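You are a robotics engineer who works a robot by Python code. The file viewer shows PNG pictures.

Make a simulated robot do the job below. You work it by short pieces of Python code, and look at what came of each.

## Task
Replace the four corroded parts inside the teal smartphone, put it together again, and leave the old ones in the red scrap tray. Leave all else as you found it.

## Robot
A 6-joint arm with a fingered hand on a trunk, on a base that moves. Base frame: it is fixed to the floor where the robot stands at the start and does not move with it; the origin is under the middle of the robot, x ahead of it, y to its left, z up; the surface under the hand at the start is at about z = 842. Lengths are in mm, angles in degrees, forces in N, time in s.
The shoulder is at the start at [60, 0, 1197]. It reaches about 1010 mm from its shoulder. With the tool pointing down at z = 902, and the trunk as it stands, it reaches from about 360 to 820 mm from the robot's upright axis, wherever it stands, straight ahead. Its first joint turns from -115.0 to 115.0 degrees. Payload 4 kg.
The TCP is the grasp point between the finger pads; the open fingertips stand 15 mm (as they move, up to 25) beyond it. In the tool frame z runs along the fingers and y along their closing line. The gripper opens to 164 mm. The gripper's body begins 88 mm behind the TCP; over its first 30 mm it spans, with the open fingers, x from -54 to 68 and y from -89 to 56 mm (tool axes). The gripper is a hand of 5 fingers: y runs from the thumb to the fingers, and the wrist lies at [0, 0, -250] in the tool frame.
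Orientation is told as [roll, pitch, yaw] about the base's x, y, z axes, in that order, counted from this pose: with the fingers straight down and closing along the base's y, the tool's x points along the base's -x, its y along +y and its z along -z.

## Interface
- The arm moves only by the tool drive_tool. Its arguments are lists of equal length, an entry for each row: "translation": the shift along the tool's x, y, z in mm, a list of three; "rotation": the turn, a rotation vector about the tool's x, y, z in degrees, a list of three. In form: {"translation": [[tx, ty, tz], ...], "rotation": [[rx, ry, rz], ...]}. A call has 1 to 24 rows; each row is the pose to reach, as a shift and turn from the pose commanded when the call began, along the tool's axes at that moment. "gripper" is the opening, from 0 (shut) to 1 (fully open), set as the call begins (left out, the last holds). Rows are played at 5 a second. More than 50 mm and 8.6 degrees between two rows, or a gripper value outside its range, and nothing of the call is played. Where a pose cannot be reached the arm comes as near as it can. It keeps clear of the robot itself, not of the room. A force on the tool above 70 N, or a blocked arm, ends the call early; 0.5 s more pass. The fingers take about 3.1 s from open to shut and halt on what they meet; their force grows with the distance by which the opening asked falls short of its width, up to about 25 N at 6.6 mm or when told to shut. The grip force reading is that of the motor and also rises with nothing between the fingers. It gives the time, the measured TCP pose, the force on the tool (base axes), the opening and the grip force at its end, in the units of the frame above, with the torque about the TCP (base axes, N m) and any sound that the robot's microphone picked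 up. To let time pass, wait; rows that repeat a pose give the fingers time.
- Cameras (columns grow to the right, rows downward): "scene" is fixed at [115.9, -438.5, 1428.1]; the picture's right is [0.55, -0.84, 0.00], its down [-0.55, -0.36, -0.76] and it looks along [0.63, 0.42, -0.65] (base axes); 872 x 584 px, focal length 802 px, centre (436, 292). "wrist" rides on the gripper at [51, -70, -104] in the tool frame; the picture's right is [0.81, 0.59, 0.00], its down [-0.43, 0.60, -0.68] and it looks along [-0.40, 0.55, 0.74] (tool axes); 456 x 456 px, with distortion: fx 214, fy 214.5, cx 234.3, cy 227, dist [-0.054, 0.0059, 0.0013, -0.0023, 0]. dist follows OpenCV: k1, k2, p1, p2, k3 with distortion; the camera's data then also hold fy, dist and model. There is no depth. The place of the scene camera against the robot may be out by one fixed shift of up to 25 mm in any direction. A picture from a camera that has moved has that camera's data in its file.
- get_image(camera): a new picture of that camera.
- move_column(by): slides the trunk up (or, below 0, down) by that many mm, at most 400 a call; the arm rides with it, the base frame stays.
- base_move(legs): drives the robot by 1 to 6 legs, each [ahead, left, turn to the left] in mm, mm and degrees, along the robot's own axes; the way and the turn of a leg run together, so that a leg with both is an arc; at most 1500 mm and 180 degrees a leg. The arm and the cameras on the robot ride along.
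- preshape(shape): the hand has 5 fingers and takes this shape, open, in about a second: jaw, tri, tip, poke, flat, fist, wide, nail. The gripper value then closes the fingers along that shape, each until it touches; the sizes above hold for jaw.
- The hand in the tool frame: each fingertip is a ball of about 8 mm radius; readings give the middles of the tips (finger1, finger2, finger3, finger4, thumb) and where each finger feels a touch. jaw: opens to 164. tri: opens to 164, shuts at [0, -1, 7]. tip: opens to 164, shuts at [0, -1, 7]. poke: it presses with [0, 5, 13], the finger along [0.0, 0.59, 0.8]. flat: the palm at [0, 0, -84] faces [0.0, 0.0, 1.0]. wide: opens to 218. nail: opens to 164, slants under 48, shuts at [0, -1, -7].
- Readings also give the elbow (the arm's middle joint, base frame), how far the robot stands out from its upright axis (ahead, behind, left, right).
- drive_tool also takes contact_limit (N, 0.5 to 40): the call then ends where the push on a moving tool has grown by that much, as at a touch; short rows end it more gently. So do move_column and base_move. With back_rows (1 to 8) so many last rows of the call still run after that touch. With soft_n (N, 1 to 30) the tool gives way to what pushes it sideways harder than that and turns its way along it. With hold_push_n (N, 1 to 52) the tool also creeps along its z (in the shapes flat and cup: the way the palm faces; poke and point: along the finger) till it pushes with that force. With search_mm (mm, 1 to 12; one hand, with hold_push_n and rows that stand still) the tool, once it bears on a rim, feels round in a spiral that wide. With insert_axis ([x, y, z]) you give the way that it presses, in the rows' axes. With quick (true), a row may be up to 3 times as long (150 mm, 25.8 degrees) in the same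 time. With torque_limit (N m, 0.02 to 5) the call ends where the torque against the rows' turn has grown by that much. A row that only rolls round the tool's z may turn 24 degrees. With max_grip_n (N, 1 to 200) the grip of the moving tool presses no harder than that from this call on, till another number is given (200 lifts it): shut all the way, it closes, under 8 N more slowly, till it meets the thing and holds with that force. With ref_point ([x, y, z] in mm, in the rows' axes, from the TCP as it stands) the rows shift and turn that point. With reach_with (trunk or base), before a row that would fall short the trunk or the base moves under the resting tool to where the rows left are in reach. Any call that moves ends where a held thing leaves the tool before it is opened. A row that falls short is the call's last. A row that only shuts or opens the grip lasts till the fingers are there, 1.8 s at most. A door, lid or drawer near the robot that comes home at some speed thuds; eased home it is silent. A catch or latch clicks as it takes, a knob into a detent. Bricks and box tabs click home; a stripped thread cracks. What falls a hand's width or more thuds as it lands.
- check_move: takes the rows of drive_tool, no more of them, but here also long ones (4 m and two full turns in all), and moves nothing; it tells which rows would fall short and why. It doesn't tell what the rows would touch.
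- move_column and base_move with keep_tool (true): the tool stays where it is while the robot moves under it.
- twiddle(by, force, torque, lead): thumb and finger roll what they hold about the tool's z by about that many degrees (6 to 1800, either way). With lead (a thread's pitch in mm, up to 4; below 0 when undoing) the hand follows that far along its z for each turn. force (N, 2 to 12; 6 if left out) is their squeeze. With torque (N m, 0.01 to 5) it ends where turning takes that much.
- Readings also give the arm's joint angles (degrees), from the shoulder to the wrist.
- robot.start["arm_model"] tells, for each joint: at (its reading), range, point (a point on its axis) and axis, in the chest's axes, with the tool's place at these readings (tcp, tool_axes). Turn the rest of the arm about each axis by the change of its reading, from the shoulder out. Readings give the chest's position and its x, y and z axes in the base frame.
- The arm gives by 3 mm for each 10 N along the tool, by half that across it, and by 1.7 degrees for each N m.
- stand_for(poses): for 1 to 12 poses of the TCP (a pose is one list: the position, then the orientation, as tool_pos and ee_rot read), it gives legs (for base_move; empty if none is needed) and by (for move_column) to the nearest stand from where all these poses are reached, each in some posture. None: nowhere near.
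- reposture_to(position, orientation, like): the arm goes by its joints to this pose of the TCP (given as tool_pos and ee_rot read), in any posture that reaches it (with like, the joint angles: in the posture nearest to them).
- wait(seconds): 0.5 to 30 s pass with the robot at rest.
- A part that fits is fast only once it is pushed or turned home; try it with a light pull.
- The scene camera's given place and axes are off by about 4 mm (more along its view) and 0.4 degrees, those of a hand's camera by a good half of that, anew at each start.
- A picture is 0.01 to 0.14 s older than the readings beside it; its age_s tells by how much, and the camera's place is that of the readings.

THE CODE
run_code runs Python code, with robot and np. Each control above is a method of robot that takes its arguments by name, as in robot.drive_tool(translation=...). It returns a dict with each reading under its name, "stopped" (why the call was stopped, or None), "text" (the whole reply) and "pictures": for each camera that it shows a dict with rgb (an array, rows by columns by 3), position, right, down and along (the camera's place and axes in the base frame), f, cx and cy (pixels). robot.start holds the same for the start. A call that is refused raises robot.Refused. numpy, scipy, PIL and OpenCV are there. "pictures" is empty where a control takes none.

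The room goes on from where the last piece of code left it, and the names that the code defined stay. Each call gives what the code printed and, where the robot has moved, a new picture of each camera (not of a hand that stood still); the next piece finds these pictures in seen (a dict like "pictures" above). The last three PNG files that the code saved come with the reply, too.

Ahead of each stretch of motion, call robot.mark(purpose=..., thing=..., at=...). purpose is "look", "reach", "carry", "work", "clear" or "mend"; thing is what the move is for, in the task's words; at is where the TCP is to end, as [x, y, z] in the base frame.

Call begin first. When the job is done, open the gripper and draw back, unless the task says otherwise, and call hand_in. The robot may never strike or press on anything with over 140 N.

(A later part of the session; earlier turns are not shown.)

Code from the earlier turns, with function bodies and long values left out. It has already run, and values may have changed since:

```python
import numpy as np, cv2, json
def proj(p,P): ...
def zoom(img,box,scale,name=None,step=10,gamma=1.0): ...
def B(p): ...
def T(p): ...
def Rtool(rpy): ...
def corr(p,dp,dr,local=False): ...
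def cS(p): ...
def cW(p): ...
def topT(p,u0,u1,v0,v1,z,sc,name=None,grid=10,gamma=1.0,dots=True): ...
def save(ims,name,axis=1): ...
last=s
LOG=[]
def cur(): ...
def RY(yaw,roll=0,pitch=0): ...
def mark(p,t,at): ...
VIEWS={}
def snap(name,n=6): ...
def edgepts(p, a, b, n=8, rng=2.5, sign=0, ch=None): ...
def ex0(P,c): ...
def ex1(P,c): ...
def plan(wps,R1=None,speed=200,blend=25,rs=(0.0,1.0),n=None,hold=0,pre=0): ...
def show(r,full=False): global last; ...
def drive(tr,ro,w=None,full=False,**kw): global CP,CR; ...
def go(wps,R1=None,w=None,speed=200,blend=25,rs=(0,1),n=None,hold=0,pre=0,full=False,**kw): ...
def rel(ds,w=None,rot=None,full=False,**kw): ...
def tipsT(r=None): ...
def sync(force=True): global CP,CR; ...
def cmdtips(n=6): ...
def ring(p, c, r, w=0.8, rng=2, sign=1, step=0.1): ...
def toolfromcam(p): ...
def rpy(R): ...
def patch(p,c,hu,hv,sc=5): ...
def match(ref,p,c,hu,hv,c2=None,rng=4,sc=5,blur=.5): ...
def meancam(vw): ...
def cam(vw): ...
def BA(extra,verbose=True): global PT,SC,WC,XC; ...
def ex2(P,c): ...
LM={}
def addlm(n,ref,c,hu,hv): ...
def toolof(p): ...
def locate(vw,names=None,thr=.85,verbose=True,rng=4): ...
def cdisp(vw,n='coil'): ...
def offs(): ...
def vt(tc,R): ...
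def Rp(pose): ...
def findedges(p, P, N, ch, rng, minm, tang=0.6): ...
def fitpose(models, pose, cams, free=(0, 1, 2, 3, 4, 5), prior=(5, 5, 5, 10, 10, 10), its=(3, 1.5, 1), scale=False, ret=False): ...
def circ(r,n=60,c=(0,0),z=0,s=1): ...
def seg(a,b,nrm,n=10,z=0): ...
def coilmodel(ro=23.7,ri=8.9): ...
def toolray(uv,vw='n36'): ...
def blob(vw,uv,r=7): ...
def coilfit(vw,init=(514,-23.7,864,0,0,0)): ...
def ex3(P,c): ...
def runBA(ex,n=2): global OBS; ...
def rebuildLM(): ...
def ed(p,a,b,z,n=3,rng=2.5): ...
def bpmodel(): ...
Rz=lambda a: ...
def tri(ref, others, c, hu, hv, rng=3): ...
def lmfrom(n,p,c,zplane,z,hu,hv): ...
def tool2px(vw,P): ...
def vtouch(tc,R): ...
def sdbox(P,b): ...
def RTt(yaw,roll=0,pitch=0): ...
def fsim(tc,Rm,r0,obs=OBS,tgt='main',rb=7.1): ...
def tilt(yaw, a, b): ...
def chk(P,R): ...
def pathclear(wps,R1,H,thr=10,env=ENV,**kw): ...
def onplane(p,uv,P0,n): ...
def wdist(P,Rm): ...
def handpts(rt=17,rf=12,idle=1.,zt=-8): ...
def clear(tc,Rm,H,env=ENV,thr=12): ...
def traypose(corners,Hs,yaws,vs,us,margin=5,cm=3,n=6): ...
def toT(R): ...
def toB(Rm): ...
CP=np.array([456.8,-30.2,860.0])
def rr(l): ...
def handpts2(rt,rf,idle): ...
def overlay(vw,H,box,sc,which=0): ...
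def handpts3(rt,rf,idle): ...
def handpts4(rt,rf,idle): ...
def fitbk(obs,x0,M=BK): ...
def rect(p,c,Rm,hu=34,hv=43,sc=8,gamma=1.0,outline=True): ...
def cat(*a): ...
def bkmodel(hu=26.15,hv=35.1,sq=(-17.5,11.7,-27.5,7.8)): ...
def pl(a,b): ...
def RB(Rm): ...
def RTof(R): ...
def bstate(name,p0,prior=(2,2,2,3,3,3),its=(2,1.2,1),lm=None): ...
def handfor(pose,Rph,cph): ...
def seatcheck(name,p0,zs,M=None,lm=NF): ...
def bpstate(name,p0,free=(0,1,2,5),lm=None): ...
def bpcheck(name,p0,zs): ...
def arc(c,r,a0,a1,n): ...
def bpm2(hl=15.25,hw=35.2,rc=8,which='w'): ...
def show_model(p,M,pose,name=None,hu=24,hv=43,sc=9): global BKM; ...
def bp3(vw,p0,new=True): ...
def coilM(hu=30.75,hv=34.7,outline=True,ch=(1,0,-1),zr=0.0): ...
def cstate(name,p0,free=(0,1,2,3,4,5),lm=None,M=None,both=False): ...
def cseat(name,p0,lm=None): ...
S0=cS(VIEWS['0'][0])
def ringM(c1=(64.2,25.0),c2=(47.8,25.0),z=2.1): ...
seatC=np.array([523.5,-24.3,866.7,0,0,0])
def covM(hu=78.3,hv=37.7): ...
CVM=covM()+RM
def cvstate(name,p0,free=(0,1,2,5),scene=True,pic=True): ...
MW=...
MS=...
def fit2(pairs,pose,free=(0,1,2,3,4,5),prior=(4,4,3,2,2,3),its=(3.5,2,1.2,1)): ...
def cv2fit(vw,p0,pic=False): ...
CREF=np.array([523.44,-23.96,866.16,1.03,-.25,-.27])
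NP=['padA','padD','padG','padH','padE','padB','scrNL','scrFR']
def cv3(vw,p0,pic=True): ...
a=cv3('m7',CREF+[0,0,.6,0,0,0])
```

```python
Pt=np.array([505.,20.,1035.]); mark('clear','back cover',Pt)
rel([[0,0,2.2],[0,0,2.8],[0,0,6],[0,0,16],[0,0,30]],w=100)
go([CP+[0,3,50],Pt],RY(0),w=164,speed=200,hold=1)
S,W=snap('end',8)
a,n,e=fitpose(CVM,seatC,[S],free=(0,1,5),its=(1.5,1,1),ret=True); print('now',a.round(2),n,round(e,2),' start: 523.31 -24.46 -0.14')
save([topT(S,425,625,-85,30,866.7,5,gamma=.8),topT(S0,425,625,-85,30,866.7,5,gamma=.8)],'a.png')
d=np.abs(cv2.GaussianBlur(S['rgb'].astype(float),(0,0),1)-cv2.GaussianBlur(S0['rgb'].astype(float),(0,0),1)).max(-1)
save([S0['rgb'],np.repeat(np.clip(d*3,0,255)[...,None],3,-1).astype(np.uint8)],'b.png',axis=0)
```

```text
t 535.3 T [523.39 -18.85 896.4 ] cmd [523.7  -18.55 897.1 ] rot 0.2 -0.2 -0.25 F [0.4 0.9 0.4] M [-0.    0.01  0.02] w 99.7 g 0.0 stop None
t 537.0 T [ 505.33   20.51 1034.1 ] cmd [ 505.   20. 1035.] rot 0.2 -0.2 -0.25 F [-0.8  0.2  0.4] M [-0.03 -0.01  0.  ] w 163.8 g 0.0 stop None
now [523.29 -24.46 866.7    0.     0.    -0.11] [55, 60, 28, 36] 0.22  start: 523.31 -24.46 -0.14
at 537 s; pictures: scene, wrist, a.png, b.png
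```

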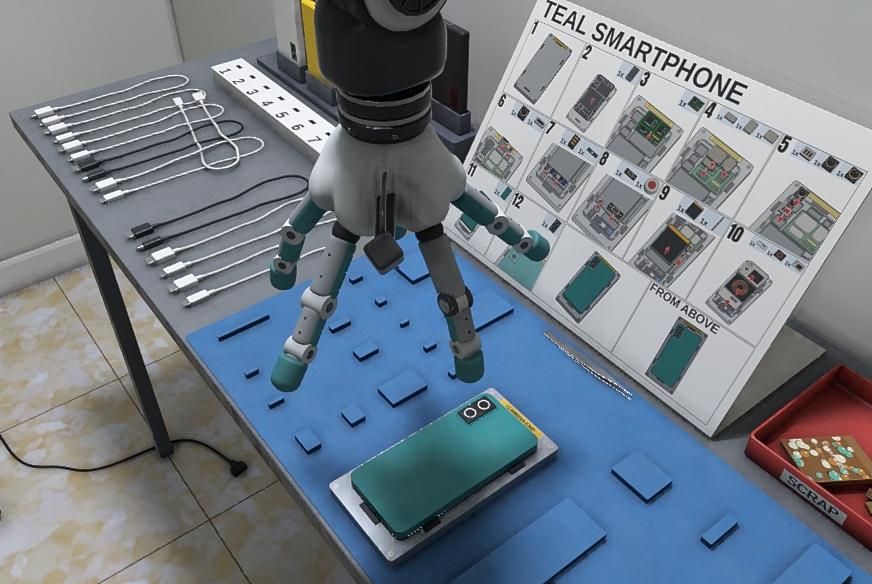

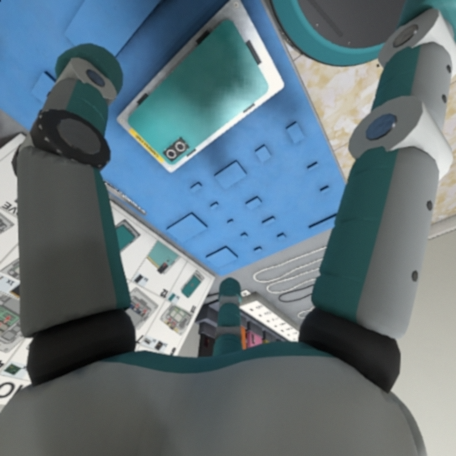

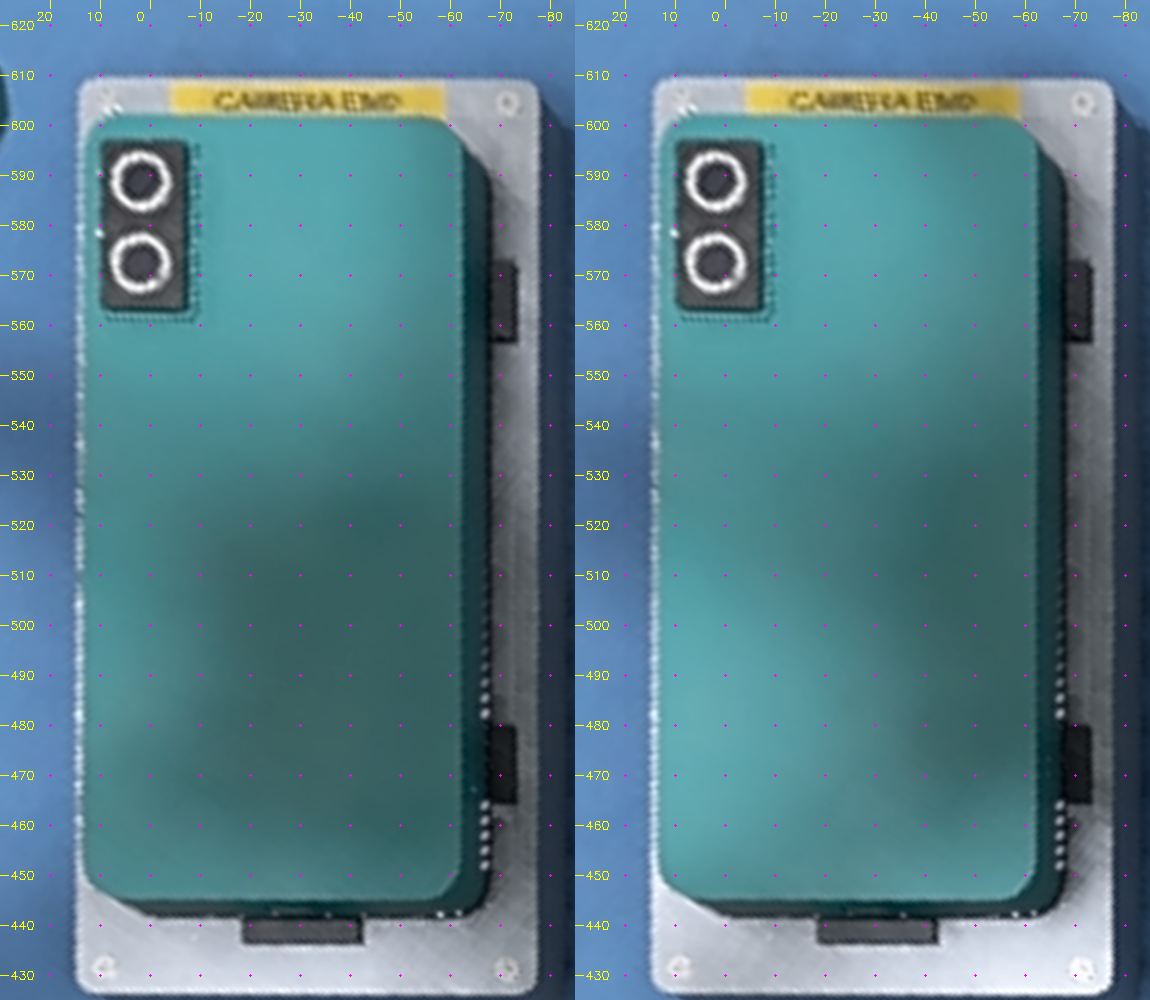

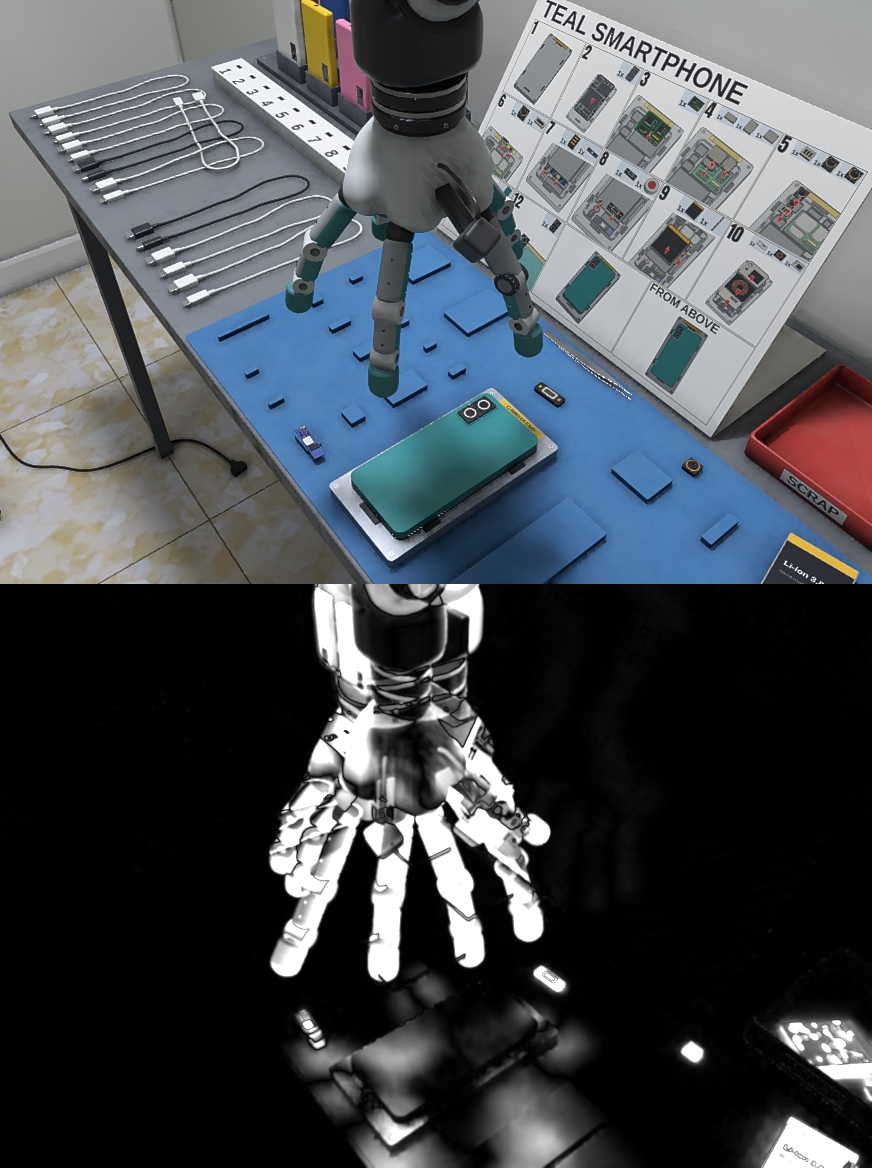

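```python
c=np.array([826,-241,845.])
cand=[]
for k,v in VIEWS.items():
    if v[2]['time']>300:
        try:
            p=cW(v[1]); uv=proj(p,B(c)); dd=np.linalg.norm(B(c)-np.array(p['position']))
            if 20<uv[0]<436 and 20<uv[1]<340: cand.append((k,v[2]['time'],round(dd),uv.round().tolist()))
        except Exception as ex: pass
print(cand)
zoom(S['rgb'],(735,355,872,545),4,'a.png',step=0,gamma=.8)
near=[x for x in cand if x[2]<260]
if near:
    ks=[x[0] for x in near][-6:]
    ims=[cv2.resize(VIEWS[k][1]['rgb'],(560,560),interpolation=cv2.INTER_CUBIC) for k in ks]
    while len(ims)<6: ims.append(np.zeros_like(ims[0]))
    print(ks); save([np.concatenate(ims[:3],1),np.concatenate(ims[3:],1)],'b.png',axis=0)
```

```text
[('t2', 308.7, 164, [225.0, 193.0]), ('t3', 325.9, 176, [271.0, 203.0]), ('t4', 344.8, 167, [267.0, 192.0]), ('nb0', 384.9, 260, [114.0, 271.0]), ('nb1', 386.2, 251, [113.0, 279.0]), ('nb2', 387.8, 247, [109.0, 284.0]), ('nb3', 389.3, 247, [109.0, 284.0]), ('nb4', 390.6, 252, [114.0, 278.0]), ('nc0', 408.9, 267, [229.0, 297.0]), ('nc1', 410.0, 262, [227.0, 308.0]), ('nc2', 411.6, 259, [225.0, 309.0]), ('nc3', 413.3, 260, [221.0, 308.0]), ('nc4', 414.6, 260, [220.0, 312.0]), ('nc5', 415.9, 259, [220.0, 312.0]), ('nc6', 417.4, 263, [221.0, 305.0]), ('fb19', 467.1, 459, [70.0, 318.0]), ('g0', 467.1, 459, [70.0, 318.0]), ('g1', 473.5, 466, [68.0, 267.0]), ('g2', 475.6, 463, [66.0, 268.0]), ('g3', 476.7, 464, [66.0, 268.0]), ('g4', 478.0, 461, [58.0, 265.0]), ('g5', 479.1, 460, [58.0, 267.0]), ('g6', 480.4, 462, [63.0, 261.0])]
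['nb1', 'nb2', 'nb3', 'nb4', 'nc2', 'nc5']
at 537 s; pictures: a.png, b.png
```

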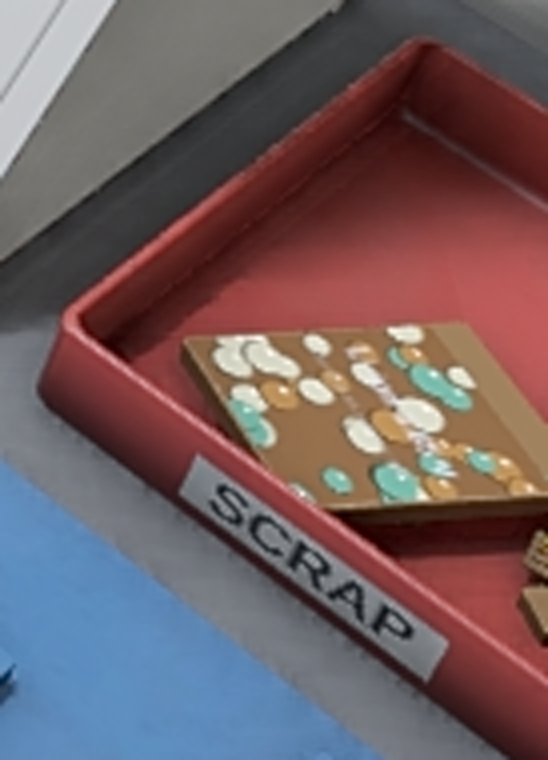

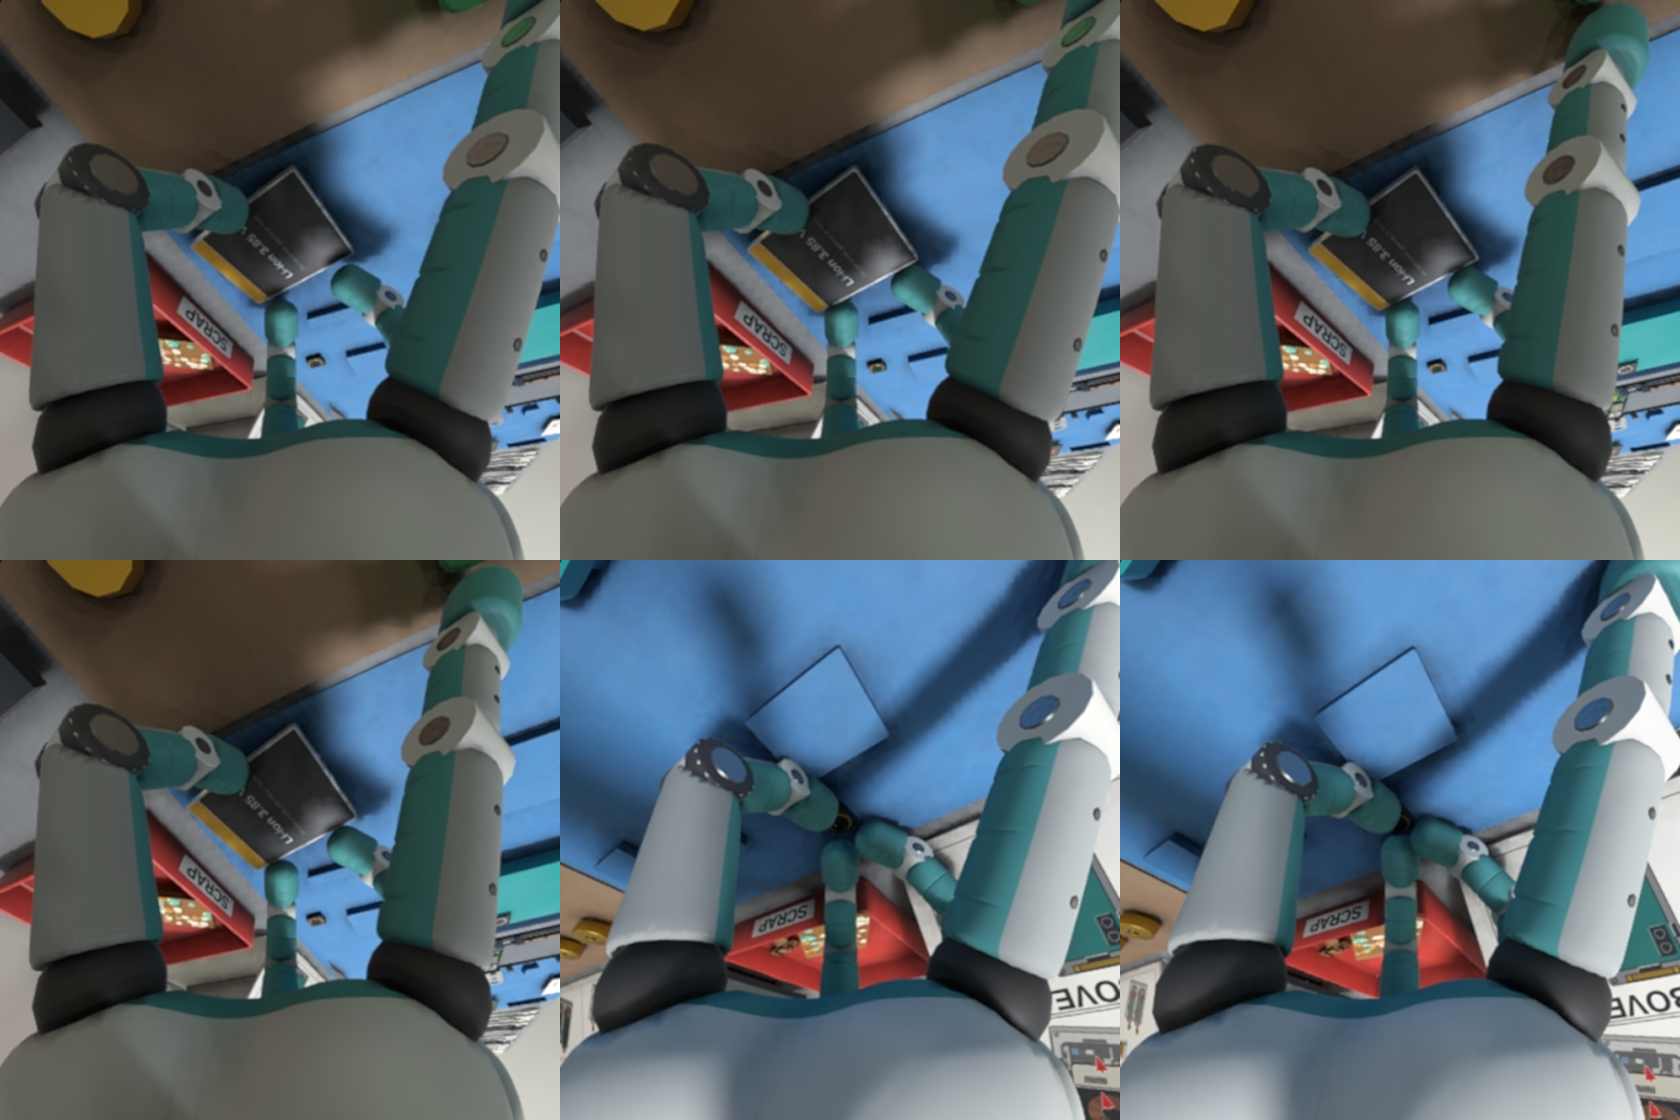

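```python
ims=[topT(cW(VIEWS[k][1]),745,905,-320,-165,848,5,gamma=.75,dots=False) for k in ('t3','t4')]
save(ims,'a.png')
```

```text
at 537 s; pictures: a.png
```

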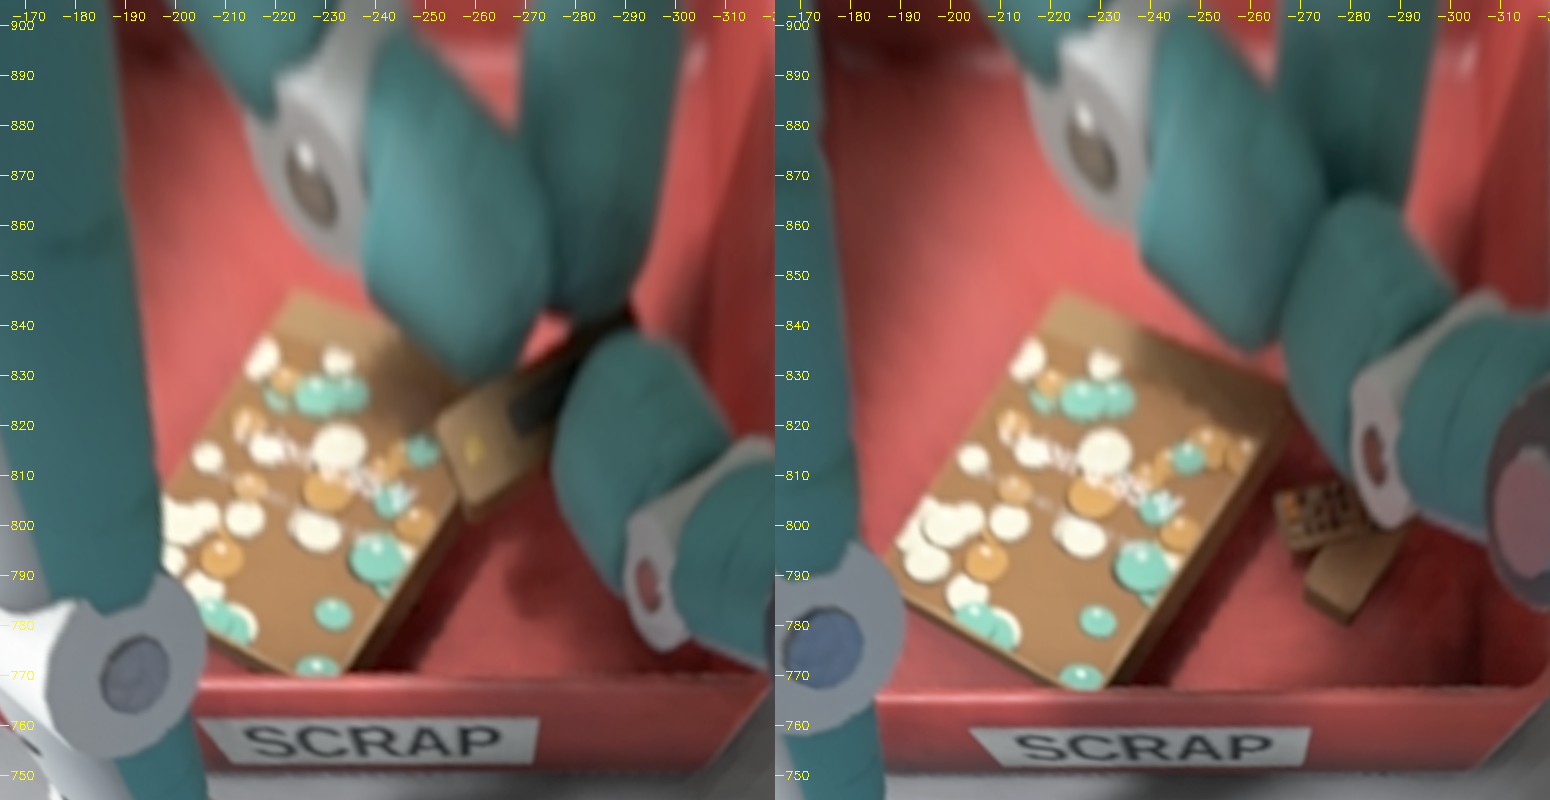

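```python
L=[(k,v[2]['time'],T(v[2]['tool_pos']).round().tolist()) for k,v in VIEWS.items() if 200<v[2]['time']<350]; print(L)
ks=[k for k,t,p in L if p[0]>700]
ims=[topT(cW(VIEWS[k][1]),745,905,-320,-165,848,3.2,gamma=.75,dots=False) for k in ks]
save(ims,'a.png'); print(ks)
ks2=[k for k,t,p in L][::max(1,len(L)//8)][:8]
ims=[cv2.resize(VIEWS[k][0]['rgb'][355:545,735:872],None,fx=2.6,fy=2.6,interpolation=cv2.INTER_CUBIC) for k in ks2]
while len(ims)<8: ims.append(np.zeros_like(ims[0]))
print(ks2); save([np.concatenate(ims[:4],1),np.concatenate(ims[4:],1)],'b.png',axis=0)
```

```text
[('c1', 201.0, [594.0, 1.0, 883.0]), ('c2', 202.1, [590.0, 1.0, 863.0]), ('c3', 203.0, [589.0, 1.0, 862.0]), ('c4', 204.2, [588.0, 1.0, 861.0]), ('c5', 205.4, [590.0, 1.0, 861.0]), ('c6', 206.7, [589.0, 1.0, 862.0]), ('c7', 208.2, [587.0, 1.0, 862.0]), ('c8', 210.8, [588.0, 1.0, 860.0]), ('c9', 213.0, [588.0, 0.0, 863.0]), ('c10', 228.1, [590.0, 1.0, 862.0]), ('c11', 239.7, [588.0, 2.0, 863.0]), ('c12', 252.8, [592.0, -2.0, 864.0]), ('c13', 255.0, [593.0, -4.0, 860.0]), ('c14', 256.9, [592.0, -4.0, 859.0]), ('c15', 259.8, [592.0, -2.0, 870.0]), ('t1', 263.8, [790.0, -247.0, 903.0]), ('a1', 271.8, [517.0, -22.0, 879.0]), ('a2', 273.6, [519.0, -21.0, 872.0]), ('a3', 274.4, [518.0, -20.0, 875.0]), ('a4', 275.9, [517.0, -21.0, 874.0]), ('a5', 278.1, [521.0, -20.0, 870.0]), ('a6', 285.3, [518.0, -21.0, 874.0]), ('a7', 286.2, [517.0, -20.0, 873.0]), ('a8', 287.7, [518.0, -21.0, 872.0]), ('a9', 288.6, [518.0, -21.0, 871.0]), ('a10', 290.8, [517.0, -20.0, 875.0]), ('a11', 295.1, [523.0, -21.0, 871.0]), ('a12', 297.2, [525.0, -21.0, 866.0]), ('a13', 299.5, [525.0, -21.0, 863.0]), ('a14', 300.4, [525.0, -21.0, 863.0]), ('a15', 303.5, [525.0, -20.0, 877.0]), ('t2', 308.7, [812.0, -240.0, 877.0]), ('s1',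 314.8, [473.0, -41.0, 868.0]), ('s2', 316.9, [472.0, -41.0, 859.0]), ('s3', 318.9, [474.0, -40.0, 859.0]), ('s4', 321.8, [472.0, -40.0, 869.0]), ('t3', 325.9, [797.0, -274.0, 876.0]), ('d1', 332.4, [457.0, -32.0, 866.0]), ('d2', 334.8, [459.0, -30.0, 859.0]), ('d3', 336.5, [456.0, -31.0, 858.0]), ('d4', 337.4, [456.0, -31.0, 858.0]), ('d5', 340.1, [457.0, -30.0, 868.0]), ('t4', 344.8, [810.0, -270.0, 876.0]), ('n1', 348.8, [445.0, 80.0, 857.0]), ('n2', 349.6, [447.0, 78.0, 848.0])]
['t1', 't2', 't3', 't4']
['c1', 'c6', 'c11', 't1', 'a5', 'a10', 'a15', 's4']
at 537 s; pictures: a.png, b.png
```

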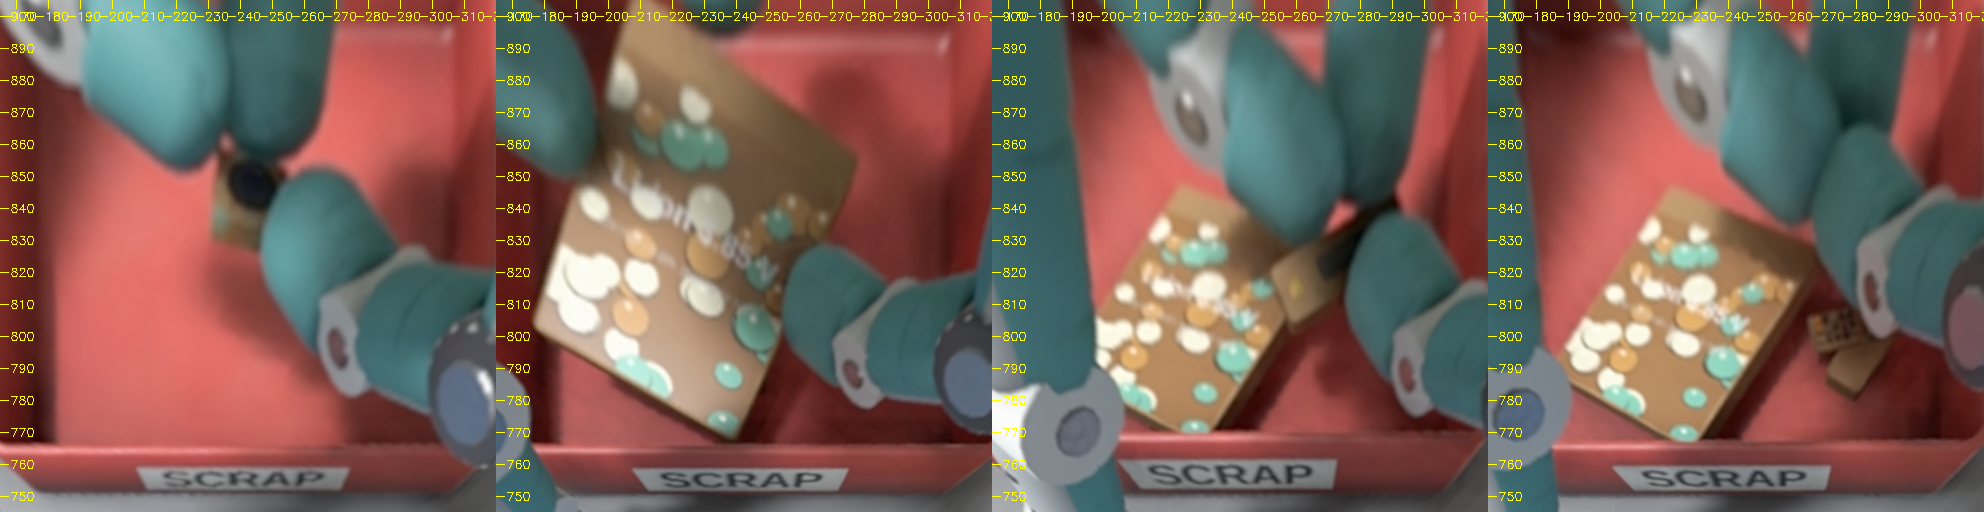

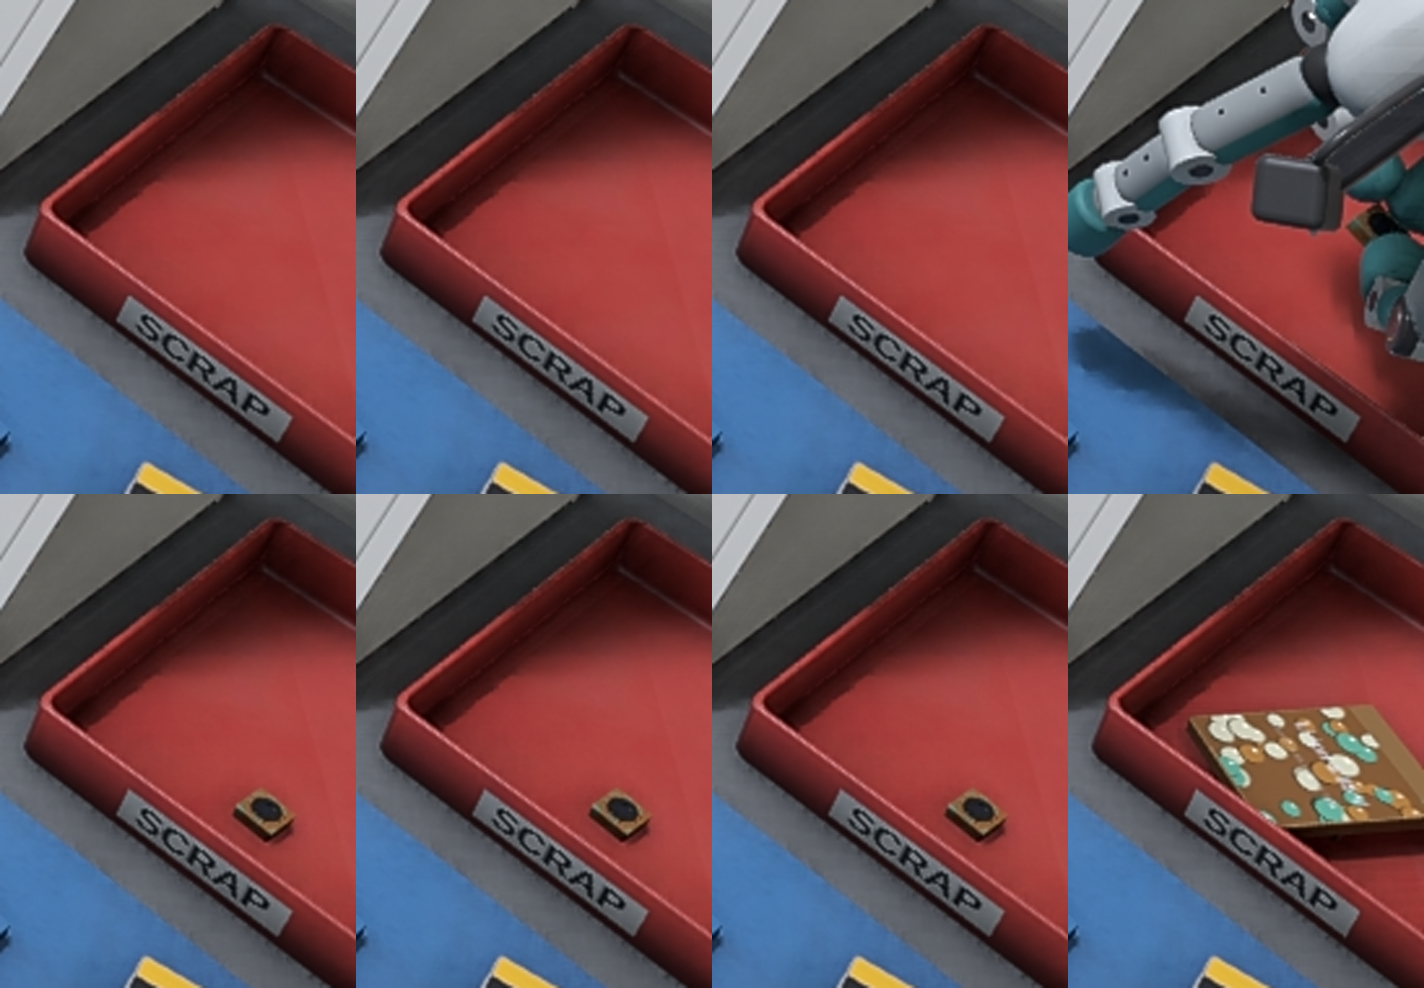

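Request:
hand_in()

```text
Handed in.
```

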